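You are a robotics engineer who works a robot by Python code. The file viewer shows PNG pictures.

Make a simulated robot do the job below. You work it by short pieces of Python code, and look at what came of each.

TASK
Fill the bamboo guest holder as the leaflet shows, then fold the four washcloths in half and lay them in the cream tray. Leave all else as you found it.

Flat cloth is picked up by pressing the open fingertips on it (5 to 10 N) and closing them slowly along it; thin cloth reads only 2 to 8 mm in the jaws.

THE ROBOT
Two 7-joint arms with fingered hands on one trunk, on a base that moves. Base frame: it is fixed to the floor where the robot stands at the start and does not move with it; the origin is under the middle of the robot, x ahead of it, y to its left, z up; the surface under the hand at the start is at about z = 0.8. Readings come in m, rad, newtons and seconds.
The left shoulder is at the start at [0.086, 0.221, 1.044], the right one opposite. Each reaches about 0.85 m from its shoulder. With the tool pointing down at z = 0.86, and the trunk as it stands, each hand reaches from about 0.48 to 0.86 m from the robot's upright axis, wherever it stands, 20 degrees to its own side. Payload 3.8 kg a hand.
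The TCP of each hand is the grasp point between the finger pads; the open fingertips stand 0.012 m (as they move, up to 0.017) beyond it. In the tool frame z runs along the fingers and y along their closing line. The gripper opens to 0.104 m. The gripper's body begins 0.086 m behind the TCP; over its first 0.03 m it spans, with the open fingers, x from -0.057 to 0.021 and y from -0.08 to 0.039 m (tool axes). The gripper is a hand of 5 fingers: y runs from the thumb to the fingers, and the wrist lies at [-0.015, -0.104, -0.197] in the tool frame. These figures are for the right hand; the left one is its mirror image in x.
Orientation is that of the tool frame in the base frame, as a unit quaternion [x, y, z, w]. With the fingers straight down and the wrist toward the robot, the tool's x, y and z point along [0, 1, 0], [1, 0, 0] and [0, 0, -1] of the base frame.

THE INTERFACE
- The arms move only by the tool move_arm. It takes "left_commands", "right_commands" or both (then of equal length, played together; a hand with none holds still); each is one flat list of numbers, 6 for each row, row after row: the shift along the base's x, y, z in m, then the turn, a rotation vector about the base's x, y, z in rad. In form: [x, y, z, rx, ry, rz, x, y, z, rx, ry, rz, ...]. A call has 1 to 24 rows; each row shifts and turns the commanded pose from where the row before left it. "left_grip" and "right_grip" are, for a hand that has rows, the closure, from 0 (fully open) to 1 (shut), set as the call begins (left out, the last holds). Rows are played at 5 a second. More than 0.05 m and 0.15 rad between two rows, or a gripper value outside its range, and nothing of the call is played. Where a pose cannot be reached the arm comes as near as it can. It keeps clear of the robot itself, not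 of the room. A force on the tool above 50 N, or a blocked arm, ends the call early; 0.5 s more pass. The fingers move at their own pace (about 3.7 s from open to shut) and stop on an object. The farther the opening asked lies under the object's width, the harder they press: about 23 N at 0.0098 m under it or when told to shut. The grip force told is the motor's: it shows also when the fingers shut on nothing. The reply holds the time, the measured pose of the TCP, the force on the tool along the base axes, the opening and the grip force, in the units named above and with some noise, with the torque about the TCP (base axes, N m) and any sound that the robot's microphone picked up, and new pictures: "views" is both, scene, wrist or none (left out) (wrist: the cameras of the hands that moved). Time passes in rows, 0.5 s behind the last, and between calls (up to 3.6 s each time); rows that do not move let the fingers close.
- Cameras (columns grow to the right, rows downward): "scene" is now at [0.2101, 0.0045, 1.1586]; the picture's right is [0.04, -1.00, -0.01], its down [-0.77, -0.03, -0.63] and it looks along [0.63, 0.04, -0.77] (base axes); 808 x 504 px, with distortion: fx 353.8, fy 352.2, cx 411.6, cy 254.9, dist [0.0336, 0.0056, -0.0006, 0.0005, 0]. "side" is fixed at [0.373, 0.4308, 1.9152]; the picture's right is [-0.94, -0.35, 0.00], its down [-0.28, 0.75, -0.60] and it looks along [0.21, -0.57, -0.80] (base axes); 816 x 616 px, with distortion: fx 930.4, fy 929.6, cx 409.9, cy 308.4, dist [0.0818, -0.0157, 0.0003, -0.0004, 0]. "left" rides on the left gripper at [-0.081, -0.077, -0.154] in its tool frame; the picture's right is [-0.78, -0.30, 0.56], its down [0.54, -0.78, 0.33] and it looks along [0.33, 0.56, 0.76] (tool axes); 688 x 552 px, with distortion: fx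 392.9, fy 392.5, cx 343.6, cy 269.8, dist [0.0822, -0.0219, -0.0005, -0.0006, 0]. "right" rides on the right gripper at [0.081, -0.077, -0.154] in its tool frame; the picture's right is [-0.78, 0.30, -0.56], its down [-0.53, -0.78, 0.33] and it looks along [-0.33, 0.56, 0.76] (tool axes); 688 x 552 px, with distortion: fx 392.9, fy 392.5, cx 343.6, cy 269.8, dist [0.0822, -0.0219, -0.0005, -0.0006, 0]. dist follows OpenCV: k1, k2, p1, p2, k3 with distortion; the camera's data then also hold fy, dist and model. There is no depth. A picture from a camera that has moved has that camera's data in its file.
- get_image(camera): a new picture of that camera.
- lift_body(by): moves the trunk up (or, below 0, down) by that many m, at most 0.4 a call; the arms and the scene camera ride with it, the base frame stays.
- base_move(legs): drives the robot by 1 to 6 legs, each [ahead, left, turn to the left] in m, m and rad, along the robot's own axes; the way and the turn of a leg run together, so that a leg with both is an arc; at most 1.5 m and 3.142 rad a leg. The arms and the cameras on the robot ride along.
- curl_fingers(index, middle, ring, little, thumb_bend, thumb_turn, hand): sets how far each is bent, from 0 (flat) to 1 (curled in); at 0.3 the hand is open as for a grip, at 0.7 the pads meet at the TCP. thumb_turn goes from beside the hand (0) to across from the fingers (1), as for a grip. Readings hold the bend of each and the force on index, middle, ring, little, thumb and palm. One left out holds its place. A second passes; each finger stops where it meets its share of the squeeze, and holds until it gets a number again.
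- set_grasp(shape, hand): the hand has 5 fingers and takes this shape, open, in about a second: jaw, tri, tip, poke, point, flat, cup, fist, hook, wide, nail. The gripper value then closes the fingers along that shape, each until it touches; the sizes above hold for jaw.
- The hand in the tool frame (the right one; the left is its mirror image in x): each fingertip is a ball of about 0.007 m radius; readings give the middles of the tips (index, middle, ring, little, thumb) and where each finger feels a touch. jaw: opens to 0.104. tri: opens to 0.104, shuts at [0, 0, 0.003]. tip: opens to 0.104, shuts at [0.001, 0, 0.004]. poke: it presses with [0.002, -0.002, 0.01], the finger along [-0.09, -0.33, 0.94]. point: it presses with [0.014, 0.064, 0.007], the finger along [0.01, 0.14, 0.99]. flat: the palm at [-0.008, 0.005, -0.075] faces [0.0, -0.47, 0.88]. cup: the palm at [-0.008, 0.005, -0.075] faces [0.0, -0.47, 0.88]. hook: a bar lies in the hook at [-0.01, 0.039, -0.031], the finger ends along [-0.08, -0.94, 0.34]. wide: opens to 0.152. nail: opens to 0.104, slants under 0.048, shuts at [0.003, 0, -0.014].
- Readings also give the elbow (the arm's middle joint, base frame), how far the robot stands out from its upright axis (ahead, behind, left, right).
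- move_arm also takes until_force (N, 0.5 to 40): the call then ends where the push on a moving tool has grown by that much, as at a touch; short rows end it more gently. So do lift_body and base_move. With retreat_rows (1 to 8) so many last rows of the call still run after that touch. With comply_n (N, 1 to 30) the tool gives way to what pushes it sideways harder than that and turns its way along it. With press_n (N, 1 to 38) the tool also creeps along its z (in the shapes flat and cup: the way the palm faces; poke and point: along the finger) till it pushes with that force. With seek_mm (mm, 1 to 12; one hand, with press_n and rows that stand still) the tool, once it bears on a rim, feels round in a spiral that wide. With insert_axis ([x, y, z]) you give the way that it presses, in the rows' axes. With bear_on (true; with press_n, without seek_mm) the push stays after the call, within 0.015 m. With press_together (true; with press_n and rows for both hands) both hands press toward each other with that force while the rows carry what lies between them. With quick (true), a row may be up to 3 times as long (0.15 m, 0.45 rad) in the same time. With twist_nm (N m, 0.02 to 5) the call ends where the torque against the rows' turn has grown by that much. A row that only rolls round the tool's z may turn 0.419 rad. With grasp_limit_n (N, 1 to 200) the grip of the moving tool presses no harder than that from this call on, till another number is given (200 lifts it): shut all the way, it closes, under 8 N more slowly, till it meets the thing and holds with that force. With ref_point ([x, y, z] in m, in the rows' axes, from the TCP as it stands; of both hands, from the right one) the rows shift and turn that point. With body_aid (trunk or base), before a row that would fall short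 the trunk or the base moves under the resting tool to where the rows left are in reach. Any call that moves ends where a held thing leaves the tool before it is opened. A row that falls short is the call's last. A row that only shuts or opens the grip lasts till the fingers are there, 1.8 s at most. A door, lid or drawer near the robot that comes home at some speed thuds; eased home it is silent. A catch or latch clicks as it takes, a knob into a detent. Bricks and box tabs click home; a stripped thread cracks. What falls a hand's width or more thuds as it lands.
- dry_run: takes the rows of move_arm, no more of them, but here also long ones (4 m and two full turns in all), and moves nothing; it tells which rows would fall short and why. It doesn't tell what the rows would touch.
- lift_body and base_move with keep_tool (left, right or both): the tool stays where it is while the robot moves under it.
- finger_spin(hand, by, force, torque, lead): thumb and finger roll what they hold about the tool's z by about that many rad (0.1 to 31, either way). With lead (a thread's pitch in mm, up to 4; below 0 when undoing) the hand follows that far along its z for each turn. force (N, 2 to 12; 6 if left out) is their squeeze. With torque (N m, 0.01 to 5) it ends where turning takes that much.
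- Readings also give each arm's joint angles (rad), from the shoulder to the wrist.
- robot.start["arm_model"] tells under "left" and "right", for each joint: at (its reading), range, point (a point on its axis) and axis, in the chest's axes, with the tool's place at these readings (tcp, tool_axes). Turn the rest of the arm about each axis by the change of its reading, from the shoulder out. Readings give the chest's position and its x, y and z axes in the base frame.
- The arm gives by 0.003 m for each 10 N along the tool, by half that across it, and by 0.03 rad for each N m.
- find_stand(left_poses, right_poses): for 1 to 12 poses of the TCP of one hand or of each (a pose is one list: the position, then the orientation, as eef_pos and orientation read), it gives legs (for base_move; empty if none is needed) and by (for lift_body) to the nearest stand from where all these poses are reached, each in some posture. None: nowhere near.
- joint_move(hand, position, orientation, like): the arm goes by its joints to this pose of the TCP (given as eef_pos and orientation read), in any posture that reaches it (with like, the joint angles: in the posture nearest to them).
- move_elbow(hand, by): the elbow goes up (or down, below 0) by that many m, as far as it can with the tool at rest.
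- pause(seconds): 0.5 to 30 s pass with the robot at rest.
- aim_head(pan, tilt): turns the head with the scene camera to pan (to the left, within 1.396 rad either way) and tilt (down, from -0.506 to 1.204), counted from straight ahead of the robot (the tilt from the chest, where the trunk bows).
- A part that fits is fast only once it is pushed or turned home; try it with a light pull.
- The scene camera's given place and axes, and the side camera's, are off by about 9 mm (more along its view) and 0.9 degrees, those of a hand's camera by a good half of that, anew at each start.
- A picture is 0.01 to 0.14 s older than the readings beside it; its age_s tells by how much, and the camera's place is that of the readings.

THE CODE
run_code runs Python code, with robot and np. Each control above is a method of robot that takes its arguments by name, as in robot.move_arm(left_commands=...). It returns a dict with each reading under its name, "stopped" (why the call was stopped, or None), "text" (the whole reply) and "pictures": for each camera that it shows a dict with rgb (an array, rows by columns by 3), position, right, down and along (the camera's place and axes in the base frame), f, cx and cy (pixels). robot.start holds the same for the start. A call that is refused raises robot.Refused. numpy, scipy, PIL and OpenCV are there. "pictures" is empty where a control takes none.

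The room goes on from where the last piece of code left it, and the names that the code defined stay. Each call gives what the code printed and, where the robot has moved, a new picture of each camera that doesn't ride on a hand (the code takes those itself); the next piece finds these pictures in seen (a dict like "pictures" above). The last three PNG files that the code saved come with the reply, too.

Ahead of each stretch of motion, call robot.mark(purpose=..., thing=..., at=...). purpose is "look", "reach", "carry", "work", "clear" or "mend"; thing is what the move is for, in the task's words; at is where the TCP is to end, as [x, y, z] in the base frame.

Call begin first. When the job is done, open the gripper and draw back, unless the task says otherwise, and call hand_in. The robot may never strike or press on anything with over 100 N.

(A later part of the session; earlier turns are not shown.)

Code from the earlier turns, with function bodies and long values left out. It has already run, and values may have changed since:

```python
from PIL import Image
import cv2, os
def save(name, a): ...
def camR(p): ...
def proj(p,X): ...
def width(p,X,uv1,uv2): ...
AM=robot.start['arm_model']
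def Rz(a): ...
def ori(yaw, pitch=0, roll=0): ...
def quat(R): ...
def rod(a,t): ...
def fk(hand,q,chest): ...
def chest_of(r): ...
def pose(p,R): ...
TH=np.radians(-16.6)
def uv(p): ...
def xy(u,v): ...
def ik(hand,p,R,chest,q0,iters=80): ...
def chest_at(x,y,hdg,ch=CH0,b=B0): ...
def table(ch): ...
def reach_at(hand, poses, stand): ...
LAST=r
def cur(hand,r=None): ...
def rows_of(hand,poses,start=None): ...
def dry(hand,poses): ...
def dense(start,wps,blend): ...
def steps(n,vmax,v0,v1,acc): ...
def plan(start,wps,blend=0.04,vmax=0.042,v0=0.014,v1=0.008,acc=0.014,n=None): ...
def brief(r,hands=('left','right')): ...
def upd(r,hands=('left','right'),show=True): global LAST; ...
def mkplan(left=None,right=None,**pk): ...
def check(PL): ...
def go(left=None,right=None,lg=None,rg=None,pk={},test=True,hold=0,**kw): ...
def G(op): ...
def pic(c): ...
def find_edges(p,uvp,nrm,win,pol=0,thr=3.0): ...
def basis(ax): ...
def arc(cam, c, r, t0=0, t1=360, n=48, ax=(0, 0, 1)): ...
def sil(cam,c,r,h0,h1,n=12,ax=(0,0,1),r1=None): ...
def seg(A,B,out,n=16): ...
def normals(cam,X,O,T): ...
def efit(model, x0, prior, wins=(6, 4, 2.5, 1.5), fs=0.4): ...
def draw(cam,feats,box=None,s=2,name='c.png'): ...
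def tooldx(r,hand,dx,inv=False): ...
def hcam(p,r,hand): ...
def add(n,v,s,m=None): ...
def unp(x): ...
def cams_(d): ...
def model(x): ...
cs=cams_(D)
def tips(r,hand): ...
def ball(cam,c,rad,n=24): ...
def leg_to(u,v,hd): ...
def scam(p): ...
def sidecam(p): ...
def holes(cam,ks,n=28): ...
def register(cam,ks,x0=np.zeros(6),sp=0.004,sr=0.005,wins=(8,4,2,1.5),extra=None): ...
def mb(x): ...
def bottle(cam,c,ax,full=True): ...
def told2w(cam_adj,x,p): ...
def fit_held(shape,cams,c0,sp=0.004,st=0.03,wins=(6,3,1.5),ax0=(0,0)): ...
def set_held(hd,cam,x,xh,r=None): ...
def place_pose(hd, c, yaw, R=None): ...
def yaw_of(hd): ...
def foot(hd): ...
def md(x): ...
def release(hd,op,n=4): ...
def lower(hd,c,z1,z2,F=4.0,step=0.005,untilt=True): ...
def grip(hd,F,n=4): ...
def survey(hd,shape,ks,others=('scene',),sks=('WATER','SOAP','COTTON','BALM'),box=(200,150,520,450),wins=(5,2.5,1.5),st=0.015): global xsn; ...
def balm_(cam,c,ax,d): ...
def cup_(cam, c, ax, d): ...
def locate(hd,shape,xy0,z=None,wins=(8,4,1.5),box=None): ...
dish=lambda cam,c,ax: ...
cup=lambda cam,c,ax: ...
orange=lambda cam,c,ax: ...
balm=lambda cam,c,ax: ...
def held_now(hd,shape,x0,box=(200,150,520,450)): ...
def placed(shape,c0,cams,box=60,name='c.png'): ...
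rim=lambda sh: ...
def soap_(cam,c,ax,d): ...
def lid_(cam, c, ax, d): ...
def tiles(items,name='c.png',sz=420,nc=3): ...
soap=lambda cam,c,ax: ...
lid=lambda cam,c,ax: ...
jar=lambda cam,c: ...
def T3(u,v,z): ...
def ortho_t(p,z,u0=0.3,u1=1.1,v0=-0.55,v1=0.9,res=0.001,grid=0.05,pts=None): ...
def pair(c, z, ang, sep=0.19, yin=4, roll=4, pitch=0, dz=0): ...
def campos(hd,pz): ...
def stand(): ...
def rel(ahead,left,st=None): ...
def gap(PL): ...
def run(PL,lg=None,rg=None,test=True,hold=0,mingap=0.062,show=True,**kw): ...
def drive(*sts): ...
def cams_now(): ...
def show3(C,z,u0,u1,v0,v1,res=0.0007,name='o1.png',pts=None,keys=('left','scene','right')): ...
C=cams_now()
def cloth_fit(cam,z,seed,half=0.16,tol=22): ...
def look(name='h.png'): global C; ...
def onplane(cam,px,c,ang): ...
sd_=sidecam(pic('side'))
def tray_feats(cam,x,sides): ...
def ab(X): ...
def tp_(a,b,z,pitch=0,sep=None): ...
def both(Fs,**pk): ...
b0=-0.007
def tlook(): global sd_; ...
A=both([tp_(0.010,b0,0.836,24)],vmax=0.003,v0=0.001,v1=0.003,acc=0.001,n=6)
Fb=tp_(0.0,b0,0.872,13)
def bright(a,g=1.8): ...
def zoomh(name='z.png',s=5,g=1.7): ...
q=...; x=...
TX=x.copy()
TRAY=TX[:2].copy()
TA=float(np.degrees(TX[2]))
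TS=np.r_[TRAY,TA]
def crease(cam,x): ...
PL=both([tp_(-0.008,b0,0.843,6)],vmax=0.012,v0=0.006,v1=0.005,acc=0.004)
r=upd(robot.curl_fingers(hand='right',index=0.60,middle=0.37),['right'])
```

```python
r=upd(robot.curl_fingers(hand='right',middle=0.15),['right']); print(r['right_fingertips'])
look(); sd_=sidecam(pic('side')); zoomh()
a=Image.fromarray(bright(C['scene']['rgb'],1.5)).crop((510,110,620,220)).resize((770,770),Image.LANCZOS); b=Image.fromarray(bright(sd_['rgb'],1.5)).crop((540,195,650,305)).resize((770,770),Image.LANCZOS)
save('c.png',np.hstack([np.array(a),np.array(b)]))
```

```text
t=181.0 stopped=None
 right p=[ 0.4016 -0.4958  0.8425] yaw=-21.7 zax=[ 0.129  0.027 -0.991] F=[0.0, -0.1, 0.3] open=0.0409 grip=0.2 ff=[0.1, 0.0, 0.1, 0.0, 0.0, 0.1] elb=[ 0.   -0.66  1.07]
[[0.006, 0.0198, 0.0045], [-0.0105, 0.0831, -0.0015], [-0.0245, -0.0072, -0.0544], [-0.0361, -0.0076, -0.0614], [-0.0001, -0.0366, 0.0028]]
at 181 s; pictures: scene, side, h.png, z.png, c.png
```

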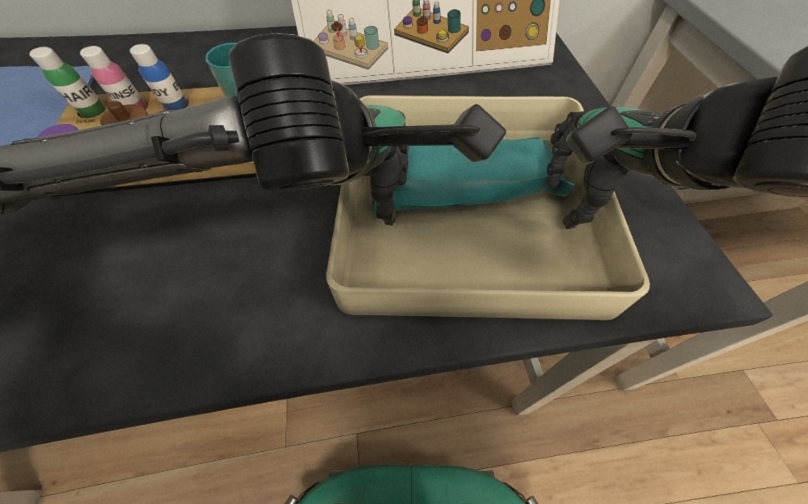

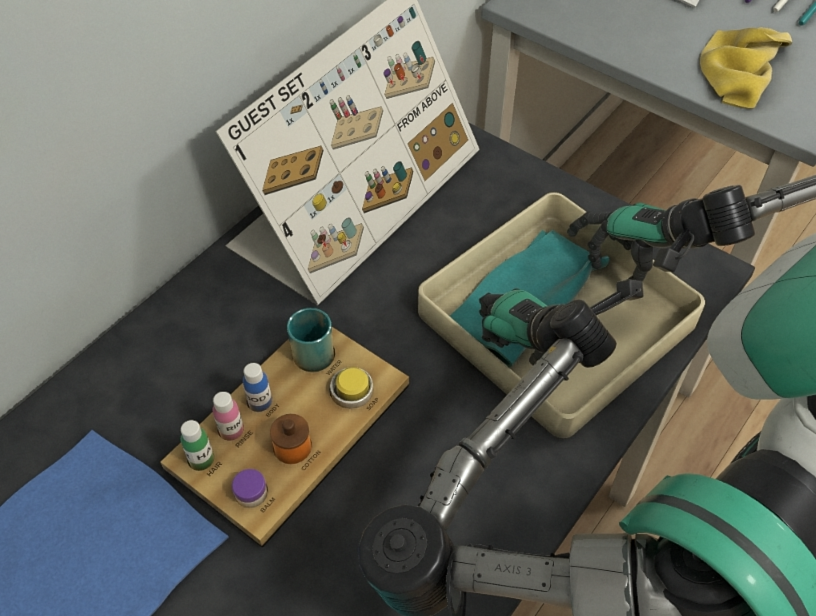

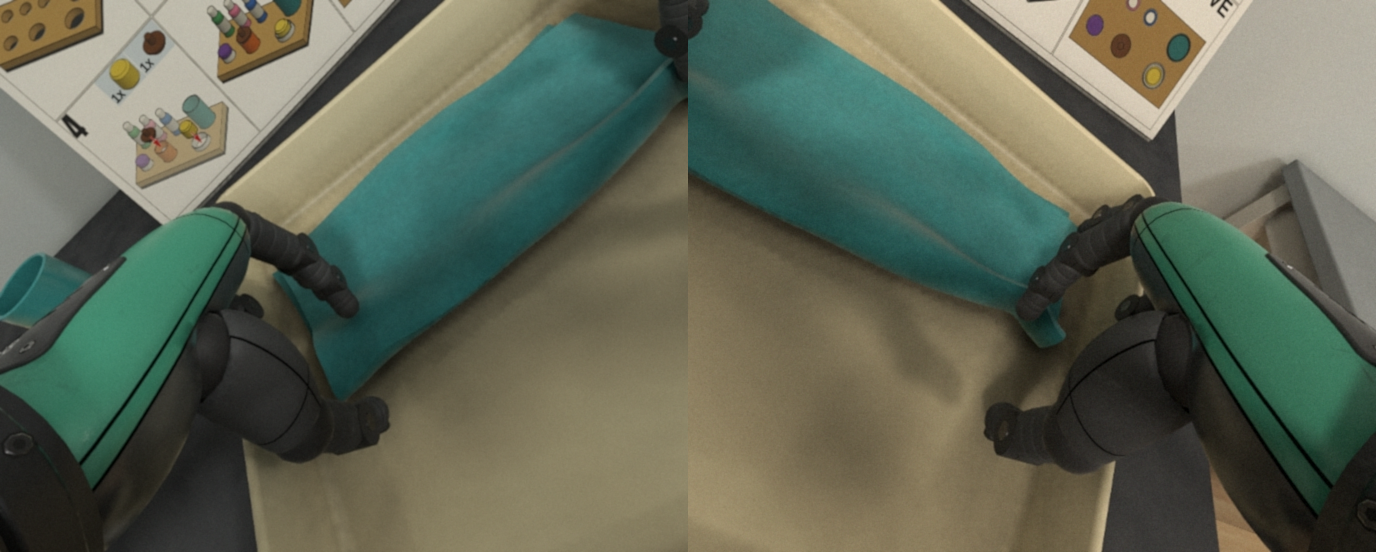

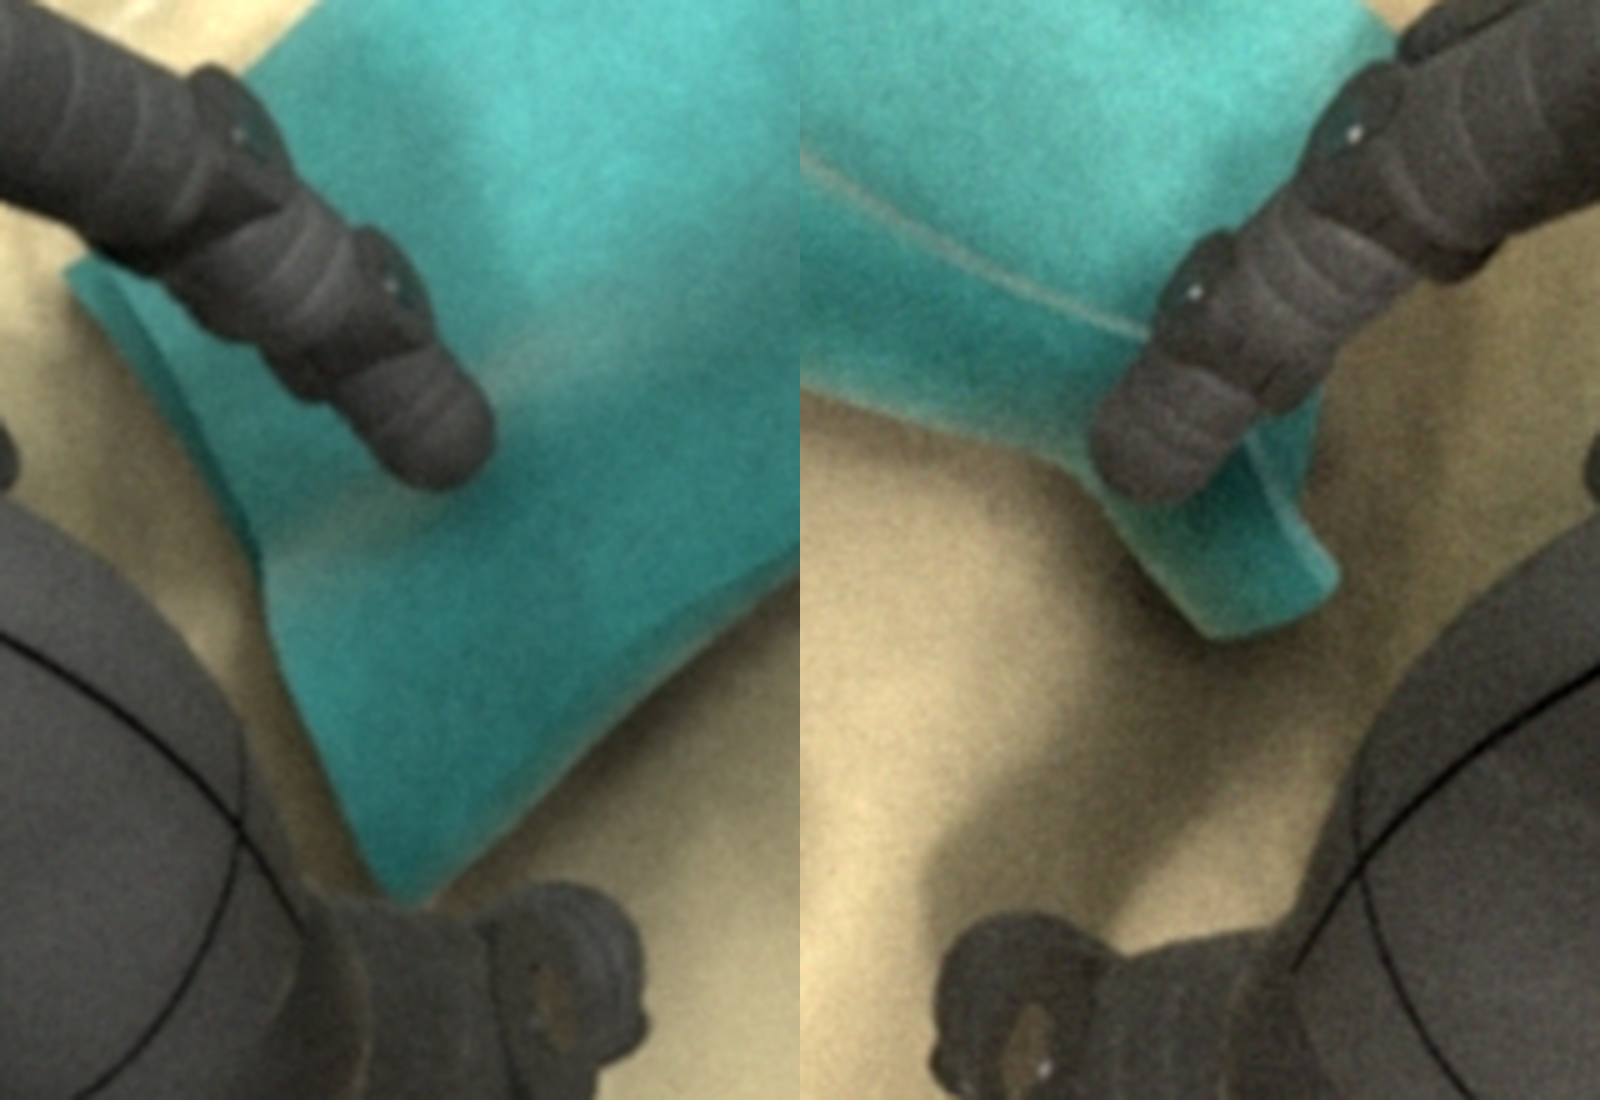

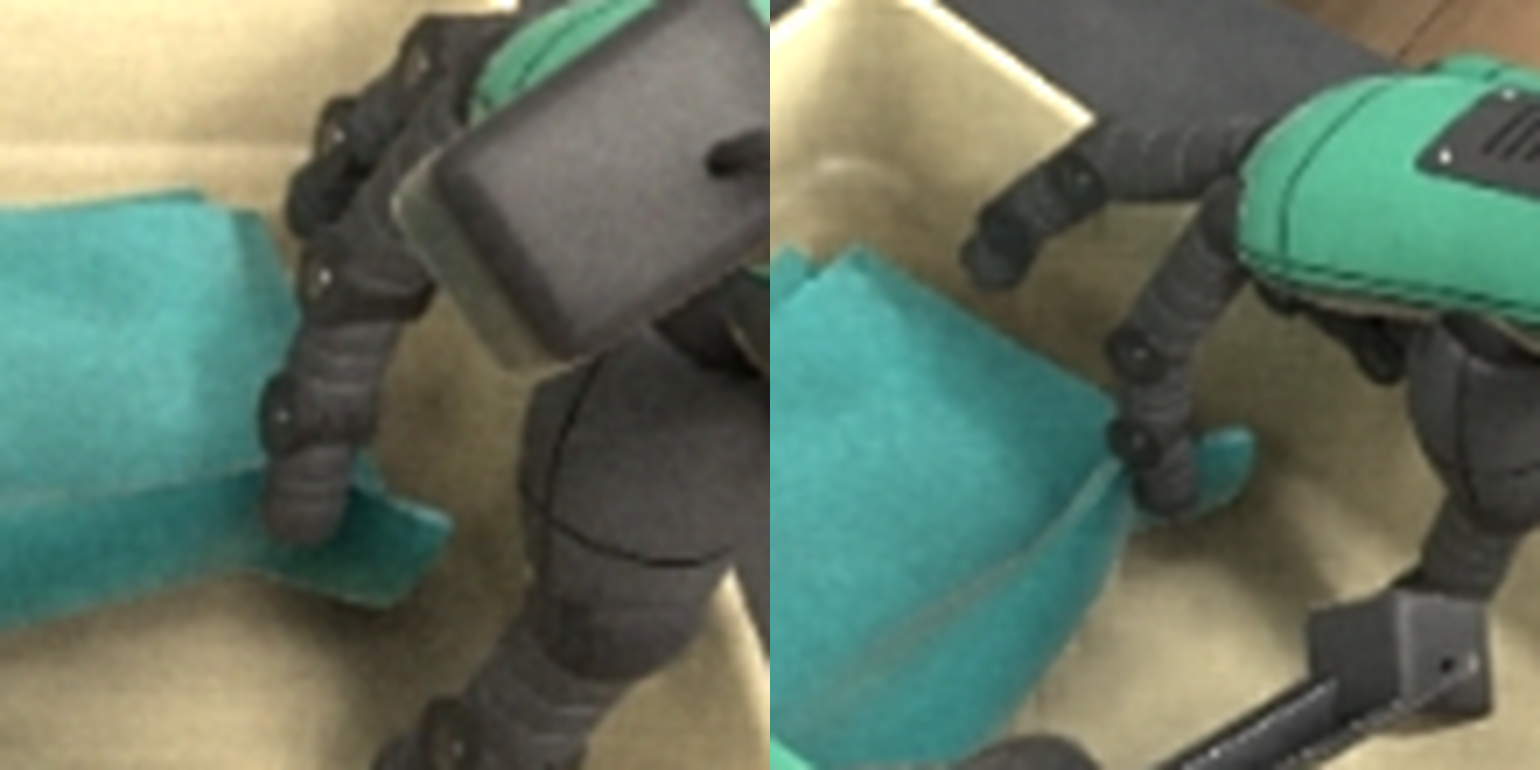

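```python
r=upd(robot.curl_fingers(hand='right',index=0.70),['right']); print(r['right_fingertips'])
def rlook():
    global sd_
    look(); sd_=sidecam(pic('side')); zoomh()
    u=proj(C['scene'],cur('right')[0])[0].astype(int); w=proj(sd_,cur('right')[0])[0].astype(int)
    a=Image.fromarray(bright(C['scene']['rgb'],1.5)).crop((u[0]-65,u[1]-70,u[0]+45,u[1]+40)).resize((770,770),Image.LANCZOS); b=Image.fromarray(bright(sd_['rgb'],1.5)).crop((w[0]-70,w[1]-55,w[0]+40,w[1]+55)).resize((770,770),Image.LANCZOS)
    save('c.png',np.hstack([np.array(a),np.array(b)]))
rlook()
```

```text
t=182.0 stopped=None
 right p=[ 0.4016 -0.4958  0.8425] yaw=-21.7 zax=[ 0.129  0.027 -0.991] F=[0.1, -0.1, 0.4] open=0.0288 grip=0.0 ff=[0.1, 0.0, 0.0, 0.0, 0.0, 0.0] elb=[ 0.   -0.66  1.07]
[[0.0061, 0.0079, 0.0039], [-0.0107, 0.0838, -0.0028], [-0.0245, -0.0072, -0.0544], [-0.0361, -0.0076, -0.0614], [-0.0001, -0.0366, 0.0028]]
at 182 s; pictures: scene, side, h.png, z.png, c.png
```

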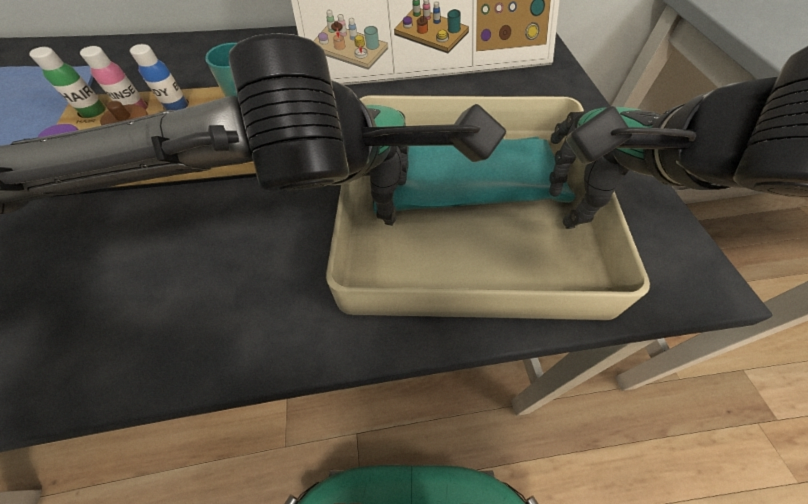

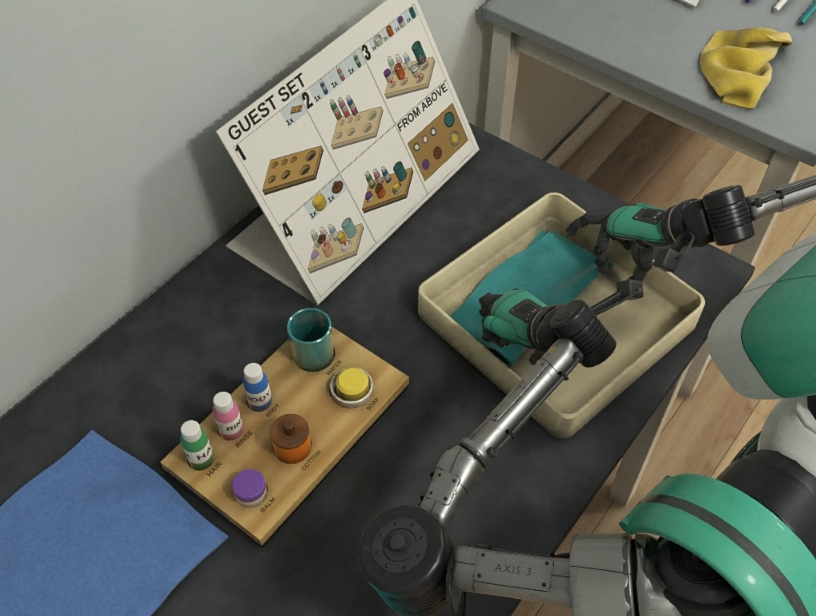

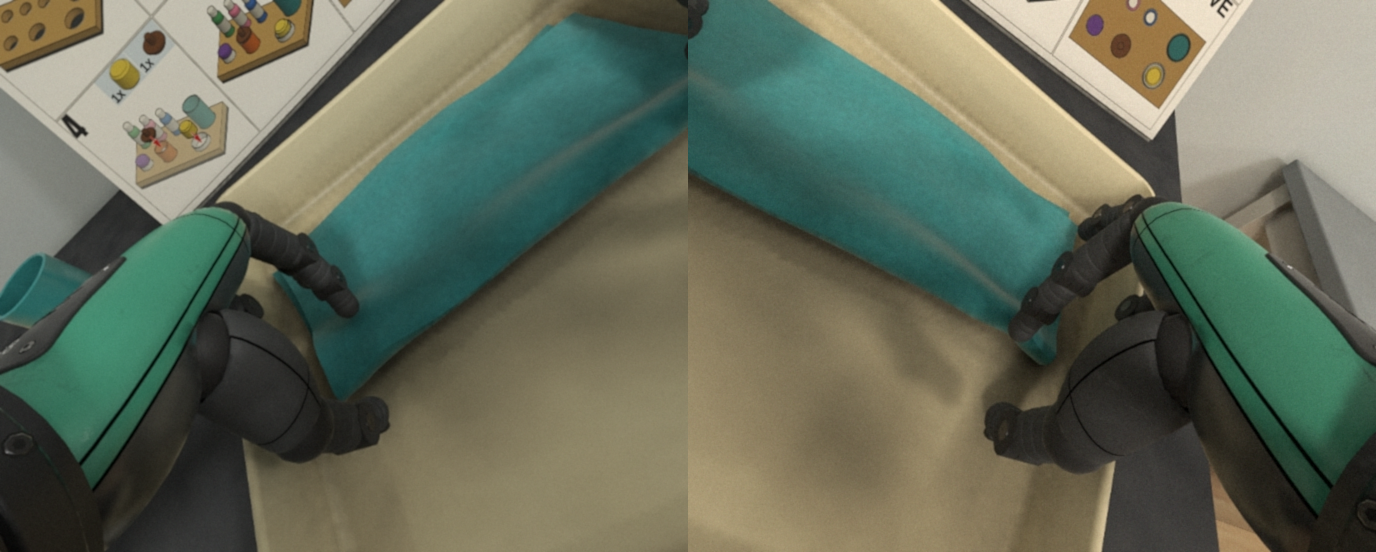

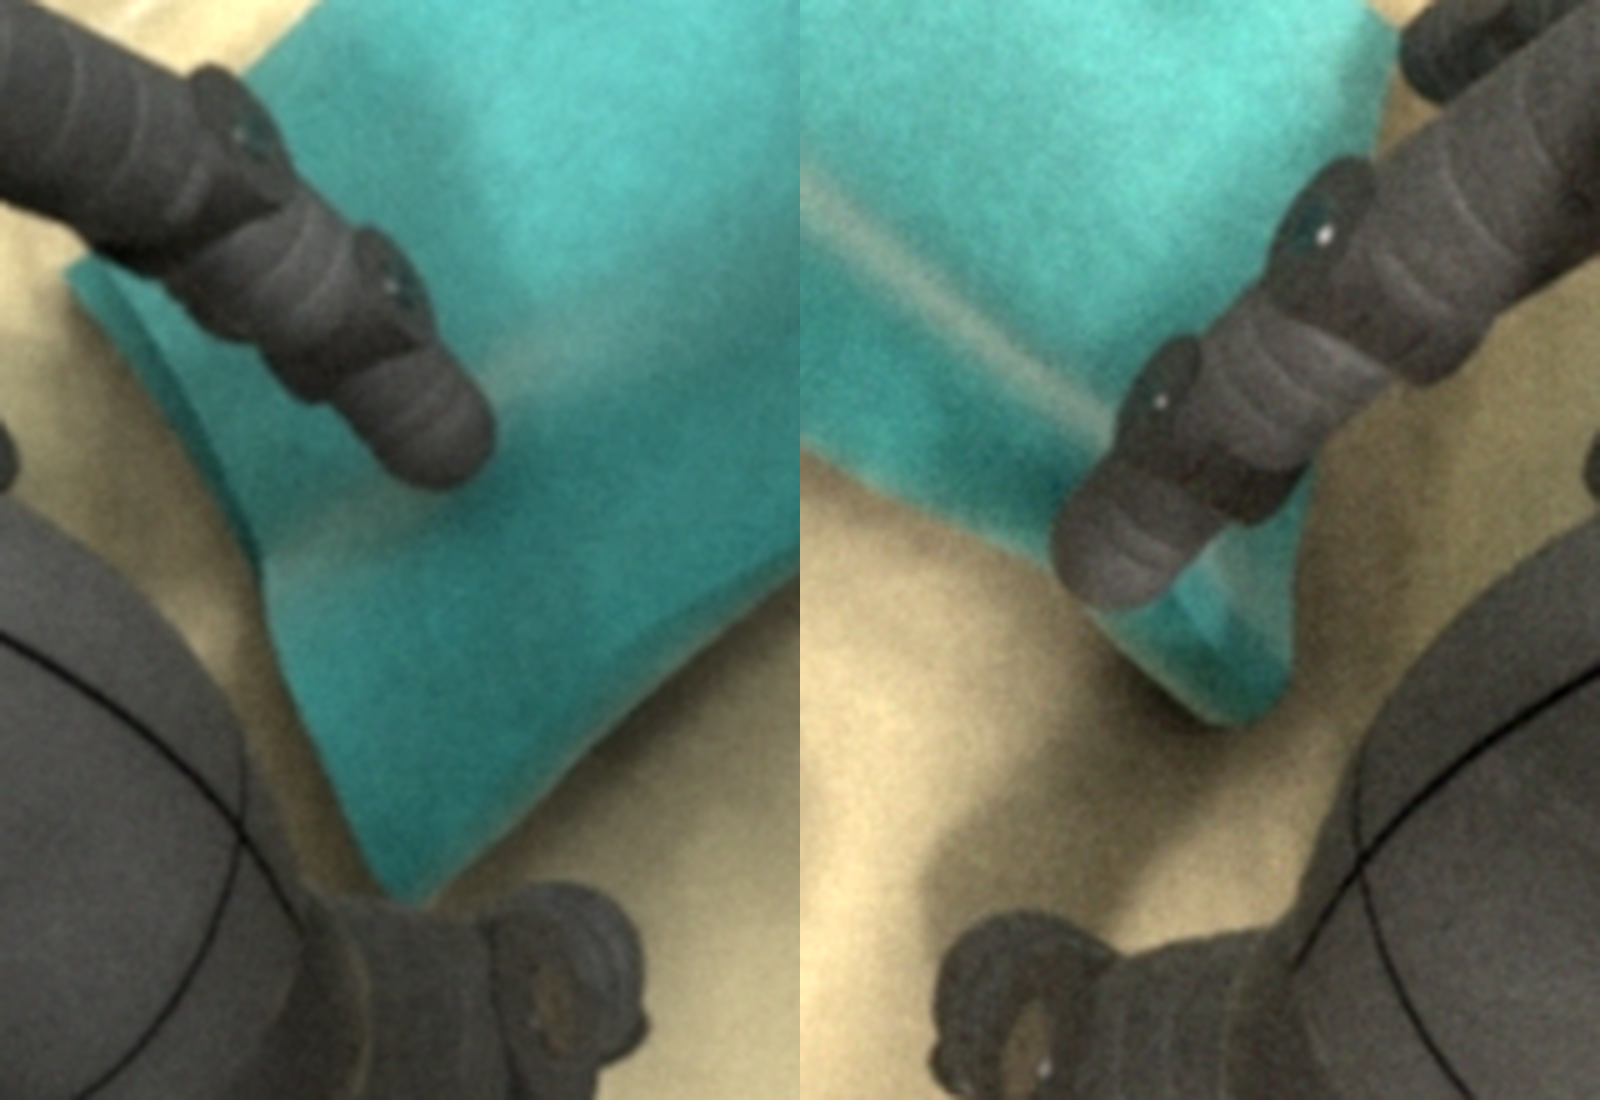

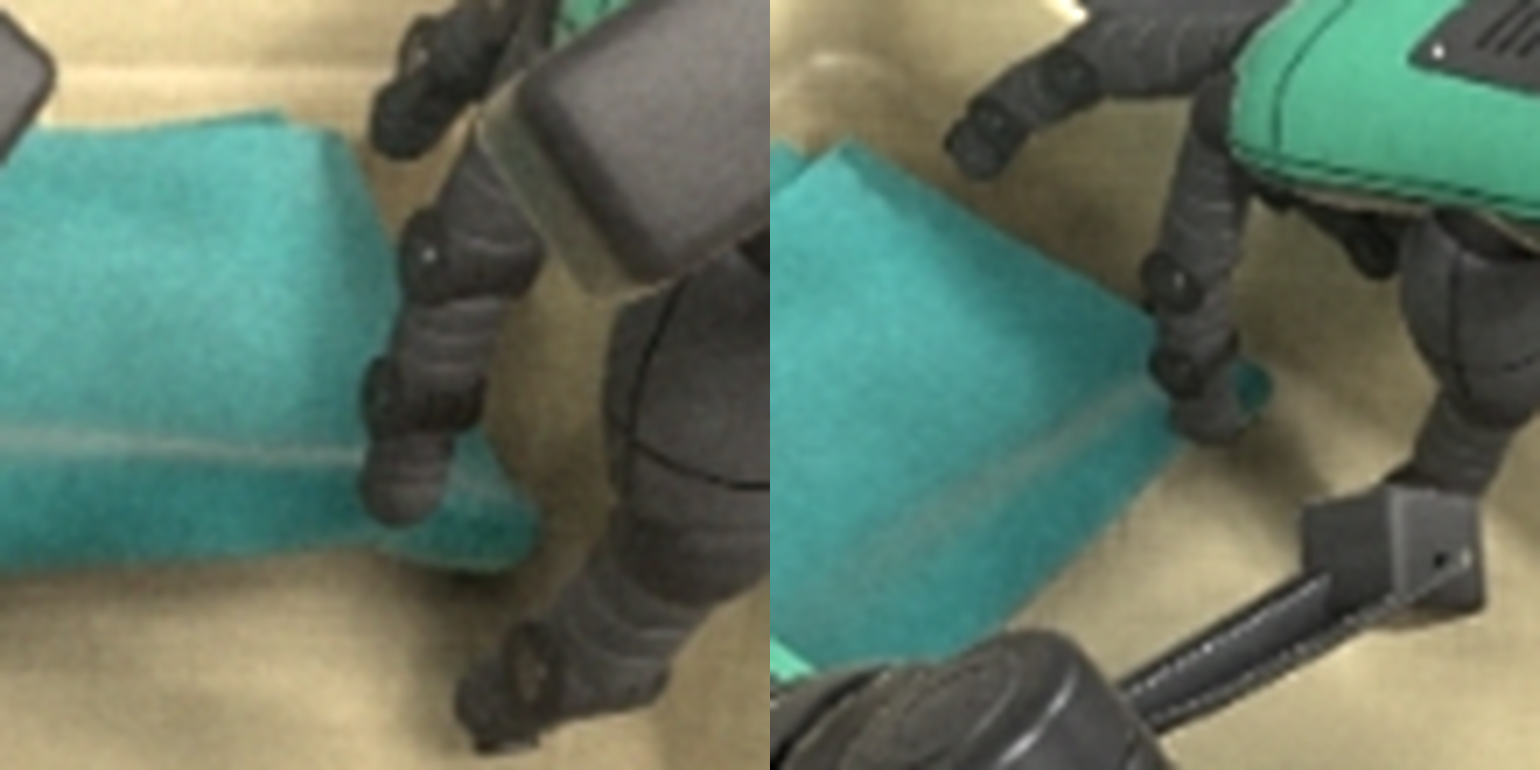

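```python
robot.mark(purpose='clear',thing='teal washcloth',at=list(map(float,tp_(-0.01,b0,0.915)['left'][0])))
PL=both([tp_(-0.02,b0,0.858,2),tp_(-0.01,b0+0.01,0.915,0,0.205)],blend=0.012,vmax=0.02,v0=0.007,v1=0.008,acc=0.005)
r=run(PL)
tlook()
def ortho_tray(p,z,res=0.0006,half=0.17):
    a=np.arange(half,-half,-res); A,B=np.meshgrid(a,a,indexing='ij'); t=np.radians(TA)
    U=TRAY[0]+A*np.cos(t)-B*np.sin(t); V=TRAY[1]+A*np.sin(t)+B*np.cos(t); XY=xy(U.ravel(),V.ravel()); W=np.c_[XY[0],XY[1],np.full(A.size,z)]
    c=(W-p['position'])@camR(p); q=proj(p,W); q[(c[:,2]<0.02)|(np.hypot(c[:,0],c[:,1])/np.maximum(c[:,2],1e-6)>1.6)]=-10
    im=cv2.remap(p['rgb'],q[:,0].reshape(A.shape).astype('f4'),q[:,1].reshape(A.shape).astype('f4'),cv2.INTER_CUBIC); ov=im.copy()
    for g in np.arange(-0.15,0.151,0.05):
        k=int(round((half-g)/res)); cv2.line(ov,(0,k),(im.shape[1],k),(255,255,255),1); cv2.line(ov,(k,0),(k,im.shape[0]),(255,255,255),1)
    im=cv2.addWeighted(im,0.8,ov,0.2,0)
    for g in np.arange(-0.15,0.151,0.05):
        k=int(round((half-g)/res)); cv2.putText(im,'%.2f'%g,(2,k-2),0,0.4,(255,0,0),1); cv2.putText(im,'%.2f'%g,(k+2,12),0,0.4,(255,0,0),1)
    return im
def tray_view(z,name='o1.png'): save(name,np.vstack([np.hstack([ortho_tray(C['scene'],z),ortho_tray(sd_,z)]),np.hstack([ortho_tray(C['left'],z),ortho_tray(C['right'],z)])]))
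tray_view(0.814)
```

```text
t=184.0 stopped=None
 left p=[ 0.4944 -0.3087  0.9145] yaw=-32.0 zax=[-0.053 -0.073 -0.996] F=[0.1, -0.3, 0.0] open=0.0413 grip=0.0 ff=[0.0, 0.0, 0.0, 0.0, 0.1, 0.0] elb=[0.51 0.07 1.  ]
 right p=[ 0.4024 -0.4905  0.915 ] yaw=-22.0 zax=[ 0.033  0.083 -0.996] F=[-0.1, 0.2, 0.0] open=0.0281 grip=0.0 ff=[0.0, 0.0, 0.0, 0.1, 0.1, 0.0] elb=[ 0.01 -0.65  1.1 ]
 left joints allow a turn about the tool's z of: [4.014, -2.443] | right joints allow a turn about the tool's z of: [2.443, -3.84]
hands [-0.0105  0.1048  0.9145] [-0.0101 -0.0989  0.915 ]
at 184 s; pictures: scene, side, c.png, c2.png, o1.png
```

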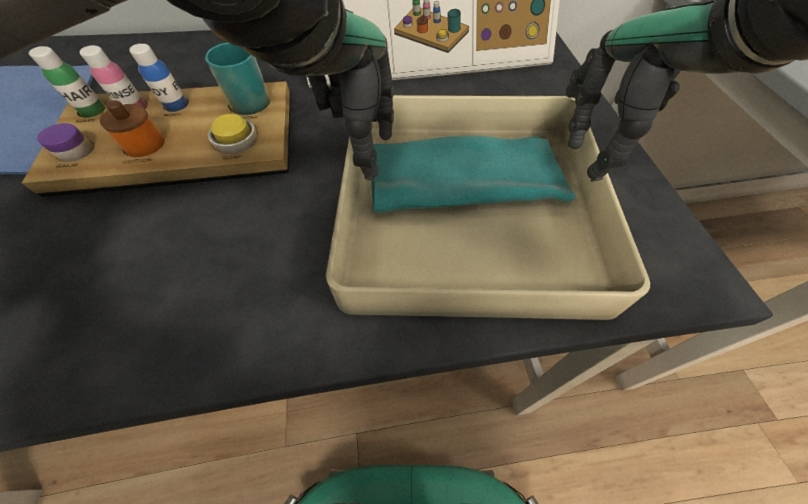

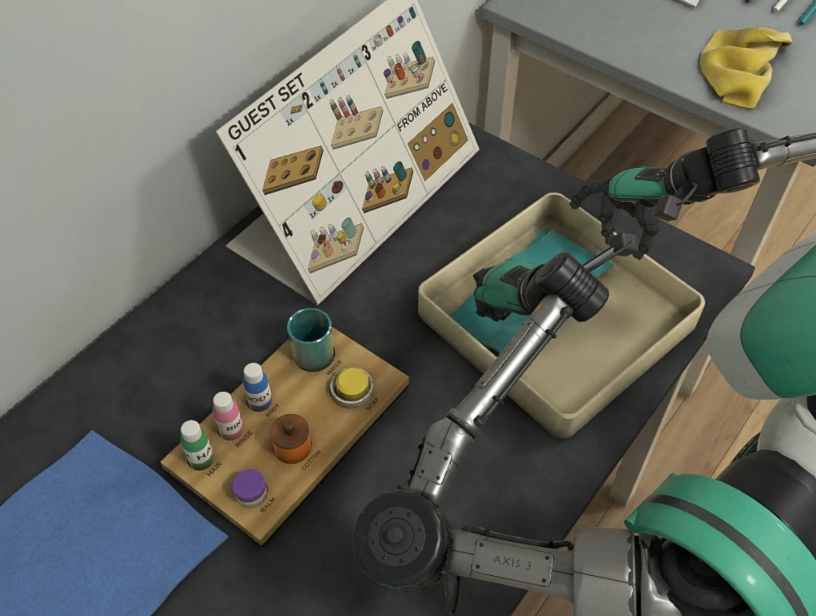

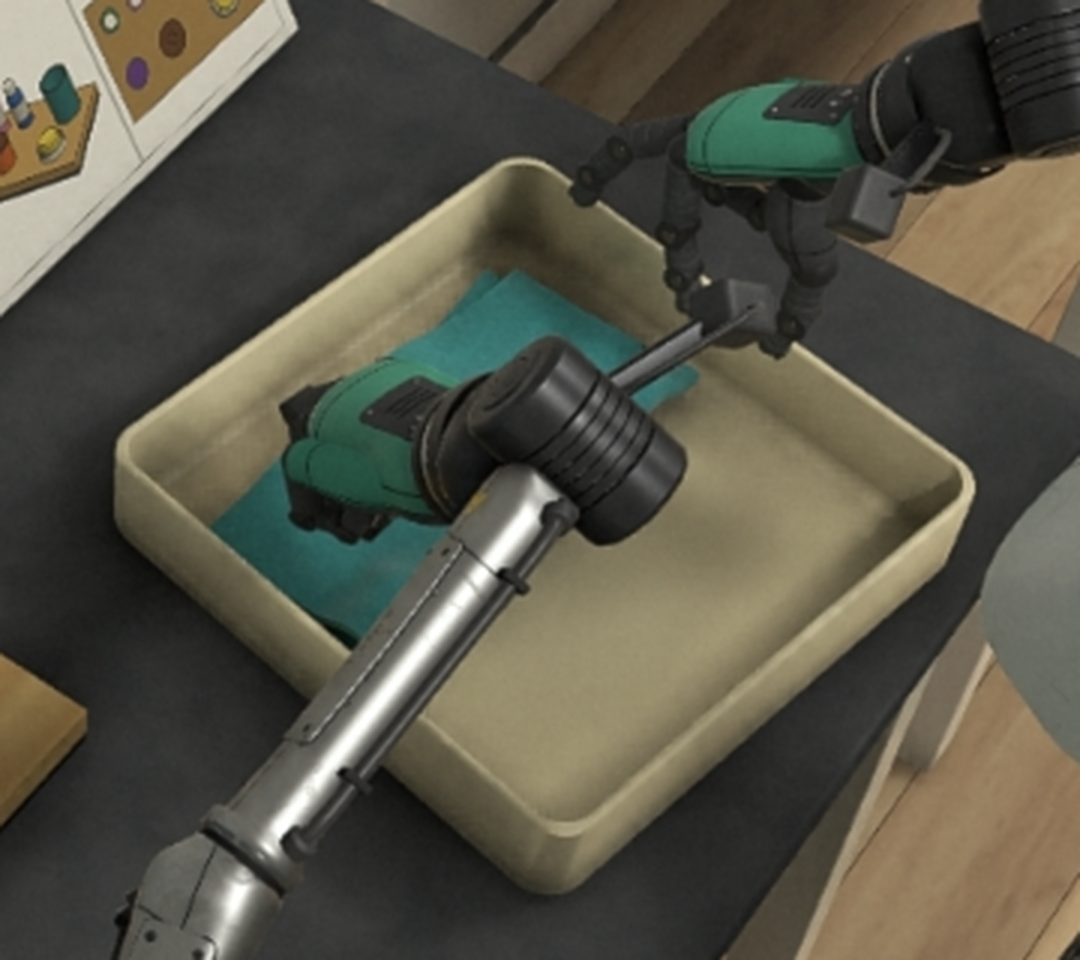

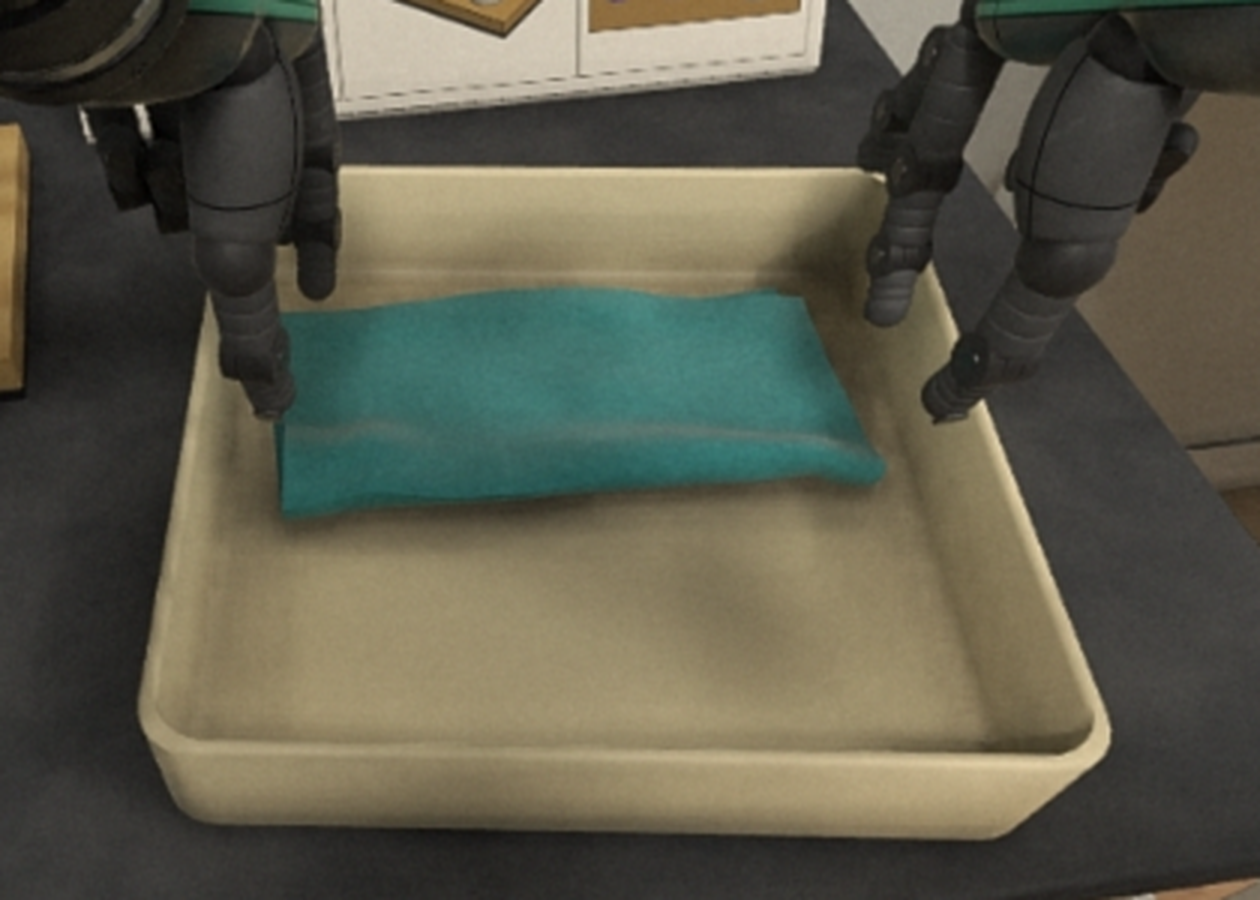

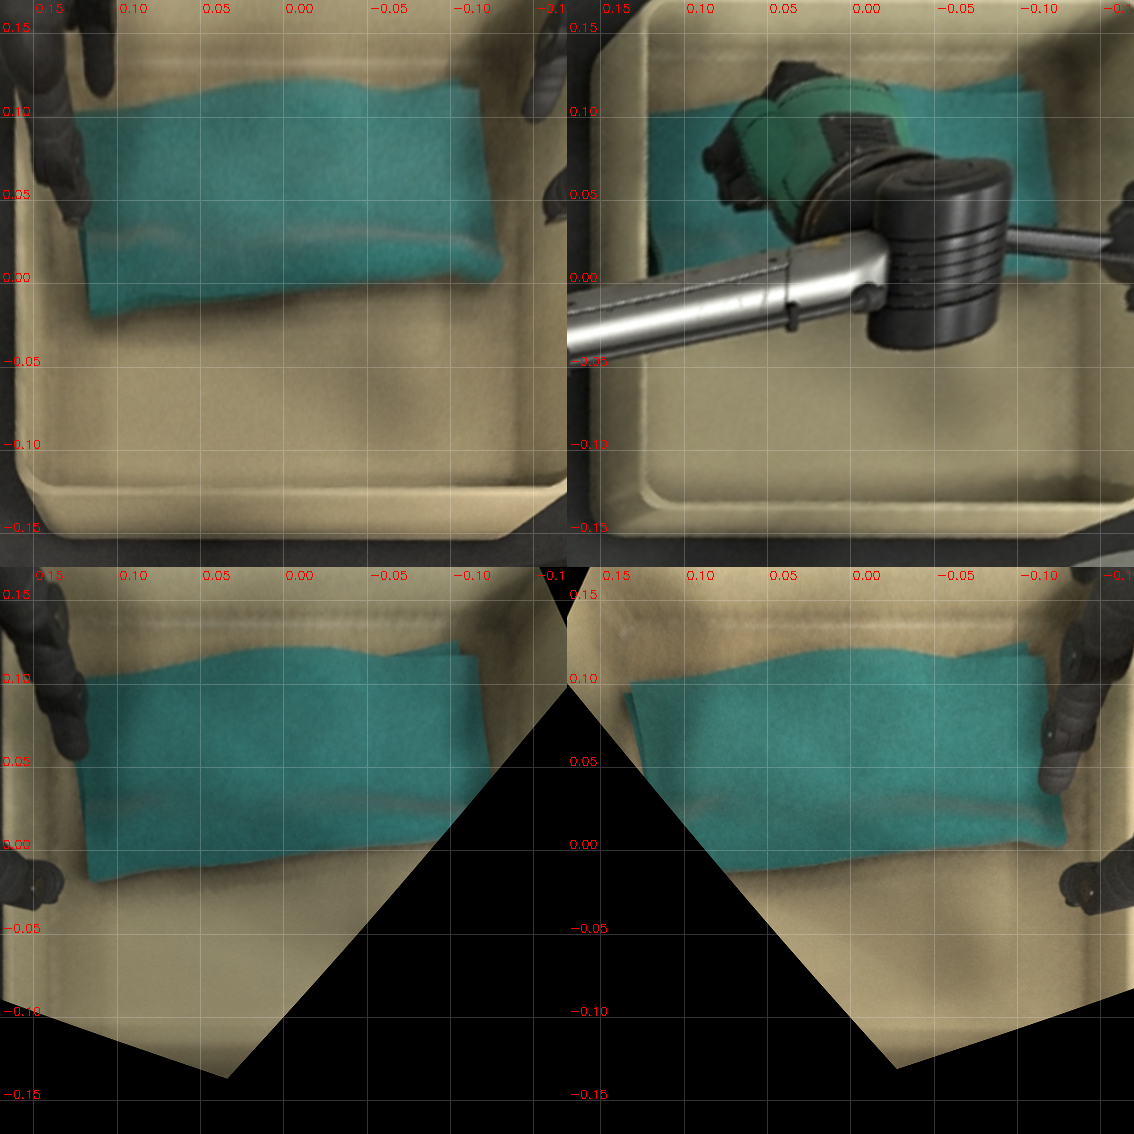

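```python
WHITE=np.array([0.527,0.689])
robot.mark(purpose='reach',thing='white washcloth',at=list(map(float,pair(WHITE,0.818,0)['left'][0])))
for hd in AM:
    r=upd(robot.set_grasp(shape='tip',hand=hd),[hd]); print(r[hd+'_fingertips'],r[hd+'_bend'])
r=drive((0.03,0.365,2.0))
look()
print(cloth_fit(C['scene'],0.806,WHITE,half=0.15)); print(cloth_fit(cs[1],0.806,WHITE,half=0.15))
save('o1.png',np.hstack([ortho_t(c,0.806,0.36,0.70,0.52,0.87,0.0006) for c in (C['scene'],cs[1])]))
```

```text
t=184.9 stopped=None
 left p=[ 0.4945 -0.3088  0.9144] yaw=-32.0 zax=[-0.051 -0.072 -0.996] F=[-0.1, -0.4, -0.1] open=0.0910 grip=0.0 ff=[0.0, 0.0, 0.0, 0.1, 0.0, 0.0] elb=[0.51 0.07 1.  ]
[[-0.0004, 0.0578, 0.0027], [0.0096, -0.0026, -0.0434], [0.0256, -0.0081, -0.0546], [0.0358, -0.0085, -0.0615], [0.0002, -0.0585, 0.0028]] [0.31, 0.9, 0.95, 0.96, 0.35, 0.98]
t=186.1 stopped=None
 right p=[ 0.4025 -0.4905  0.9152] yaw=-22.0 zax=[ 0.033  0.083 -0.996] F=[-0.2, 0.3, 0.2] open=0.0980 grip=0.2 ff=[0.0, 0.1, 0.0, 0.0, 0.1, 0.0] elb=[ 0.01 -0.65  1.1 ]
[[0.0007, 0.0575, 0.0036], [-0.0088, -0.0031, -0.0431], [-0.0245, -0.0072, -0.0544], [-0.0361, -0.0076, -0.0614], [0.0009, -0.0589, 0.0021]] [0.31, 0.9, 0.95, 0.96, 0.33, 0.98]
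t=189.8 stopped=None
 left p=[0.6093 0.2461 0.9149] yaw=-20.9 zax=[-0.036 -0.081 -0.996] F=[-0.2, -0.2, 0.2] open=0.0970 grip=0.0 ff=[0.0, 0.0, 0.1, 0.0, 0.1, 0.0] elb=[0.55 0.62 1.  ]
 right p=[0.554  0.0492 0.9155] yaw=-10.8 zax=[ 0.017  0.086 -0.996] F=[0.1, 0.4, 0.2] open=0.0981 grip=0.2 ff=[0.0, 0.0, 0.1, 0.1, 0.1, 0.1] elb=[ 0.2  -0.19  1.1 ]
stand [0.032  0.3594 1.2447] [0.55, 0.36, 0.45, 0.55]
(array([0.5279, 0.6887]), np.float64(-0.1756502531722645), array([[0.401, 0.568],
       [0.403, 0.797],
       [0.646, 0.816],
       [0.651, 0.572]]), np.float64(0.061233))
(array([0.5289, 0.6886]), np.float64(-0.3839480862538), array([[0.4  , 0.567],
       [0.425, 0.813],
       [0.648, 0.815],
       [0.65 , 0.582]]), np.float64(0.061514000000000006))
at 192 s; pictures: scene, side, h.png, o1.png
```

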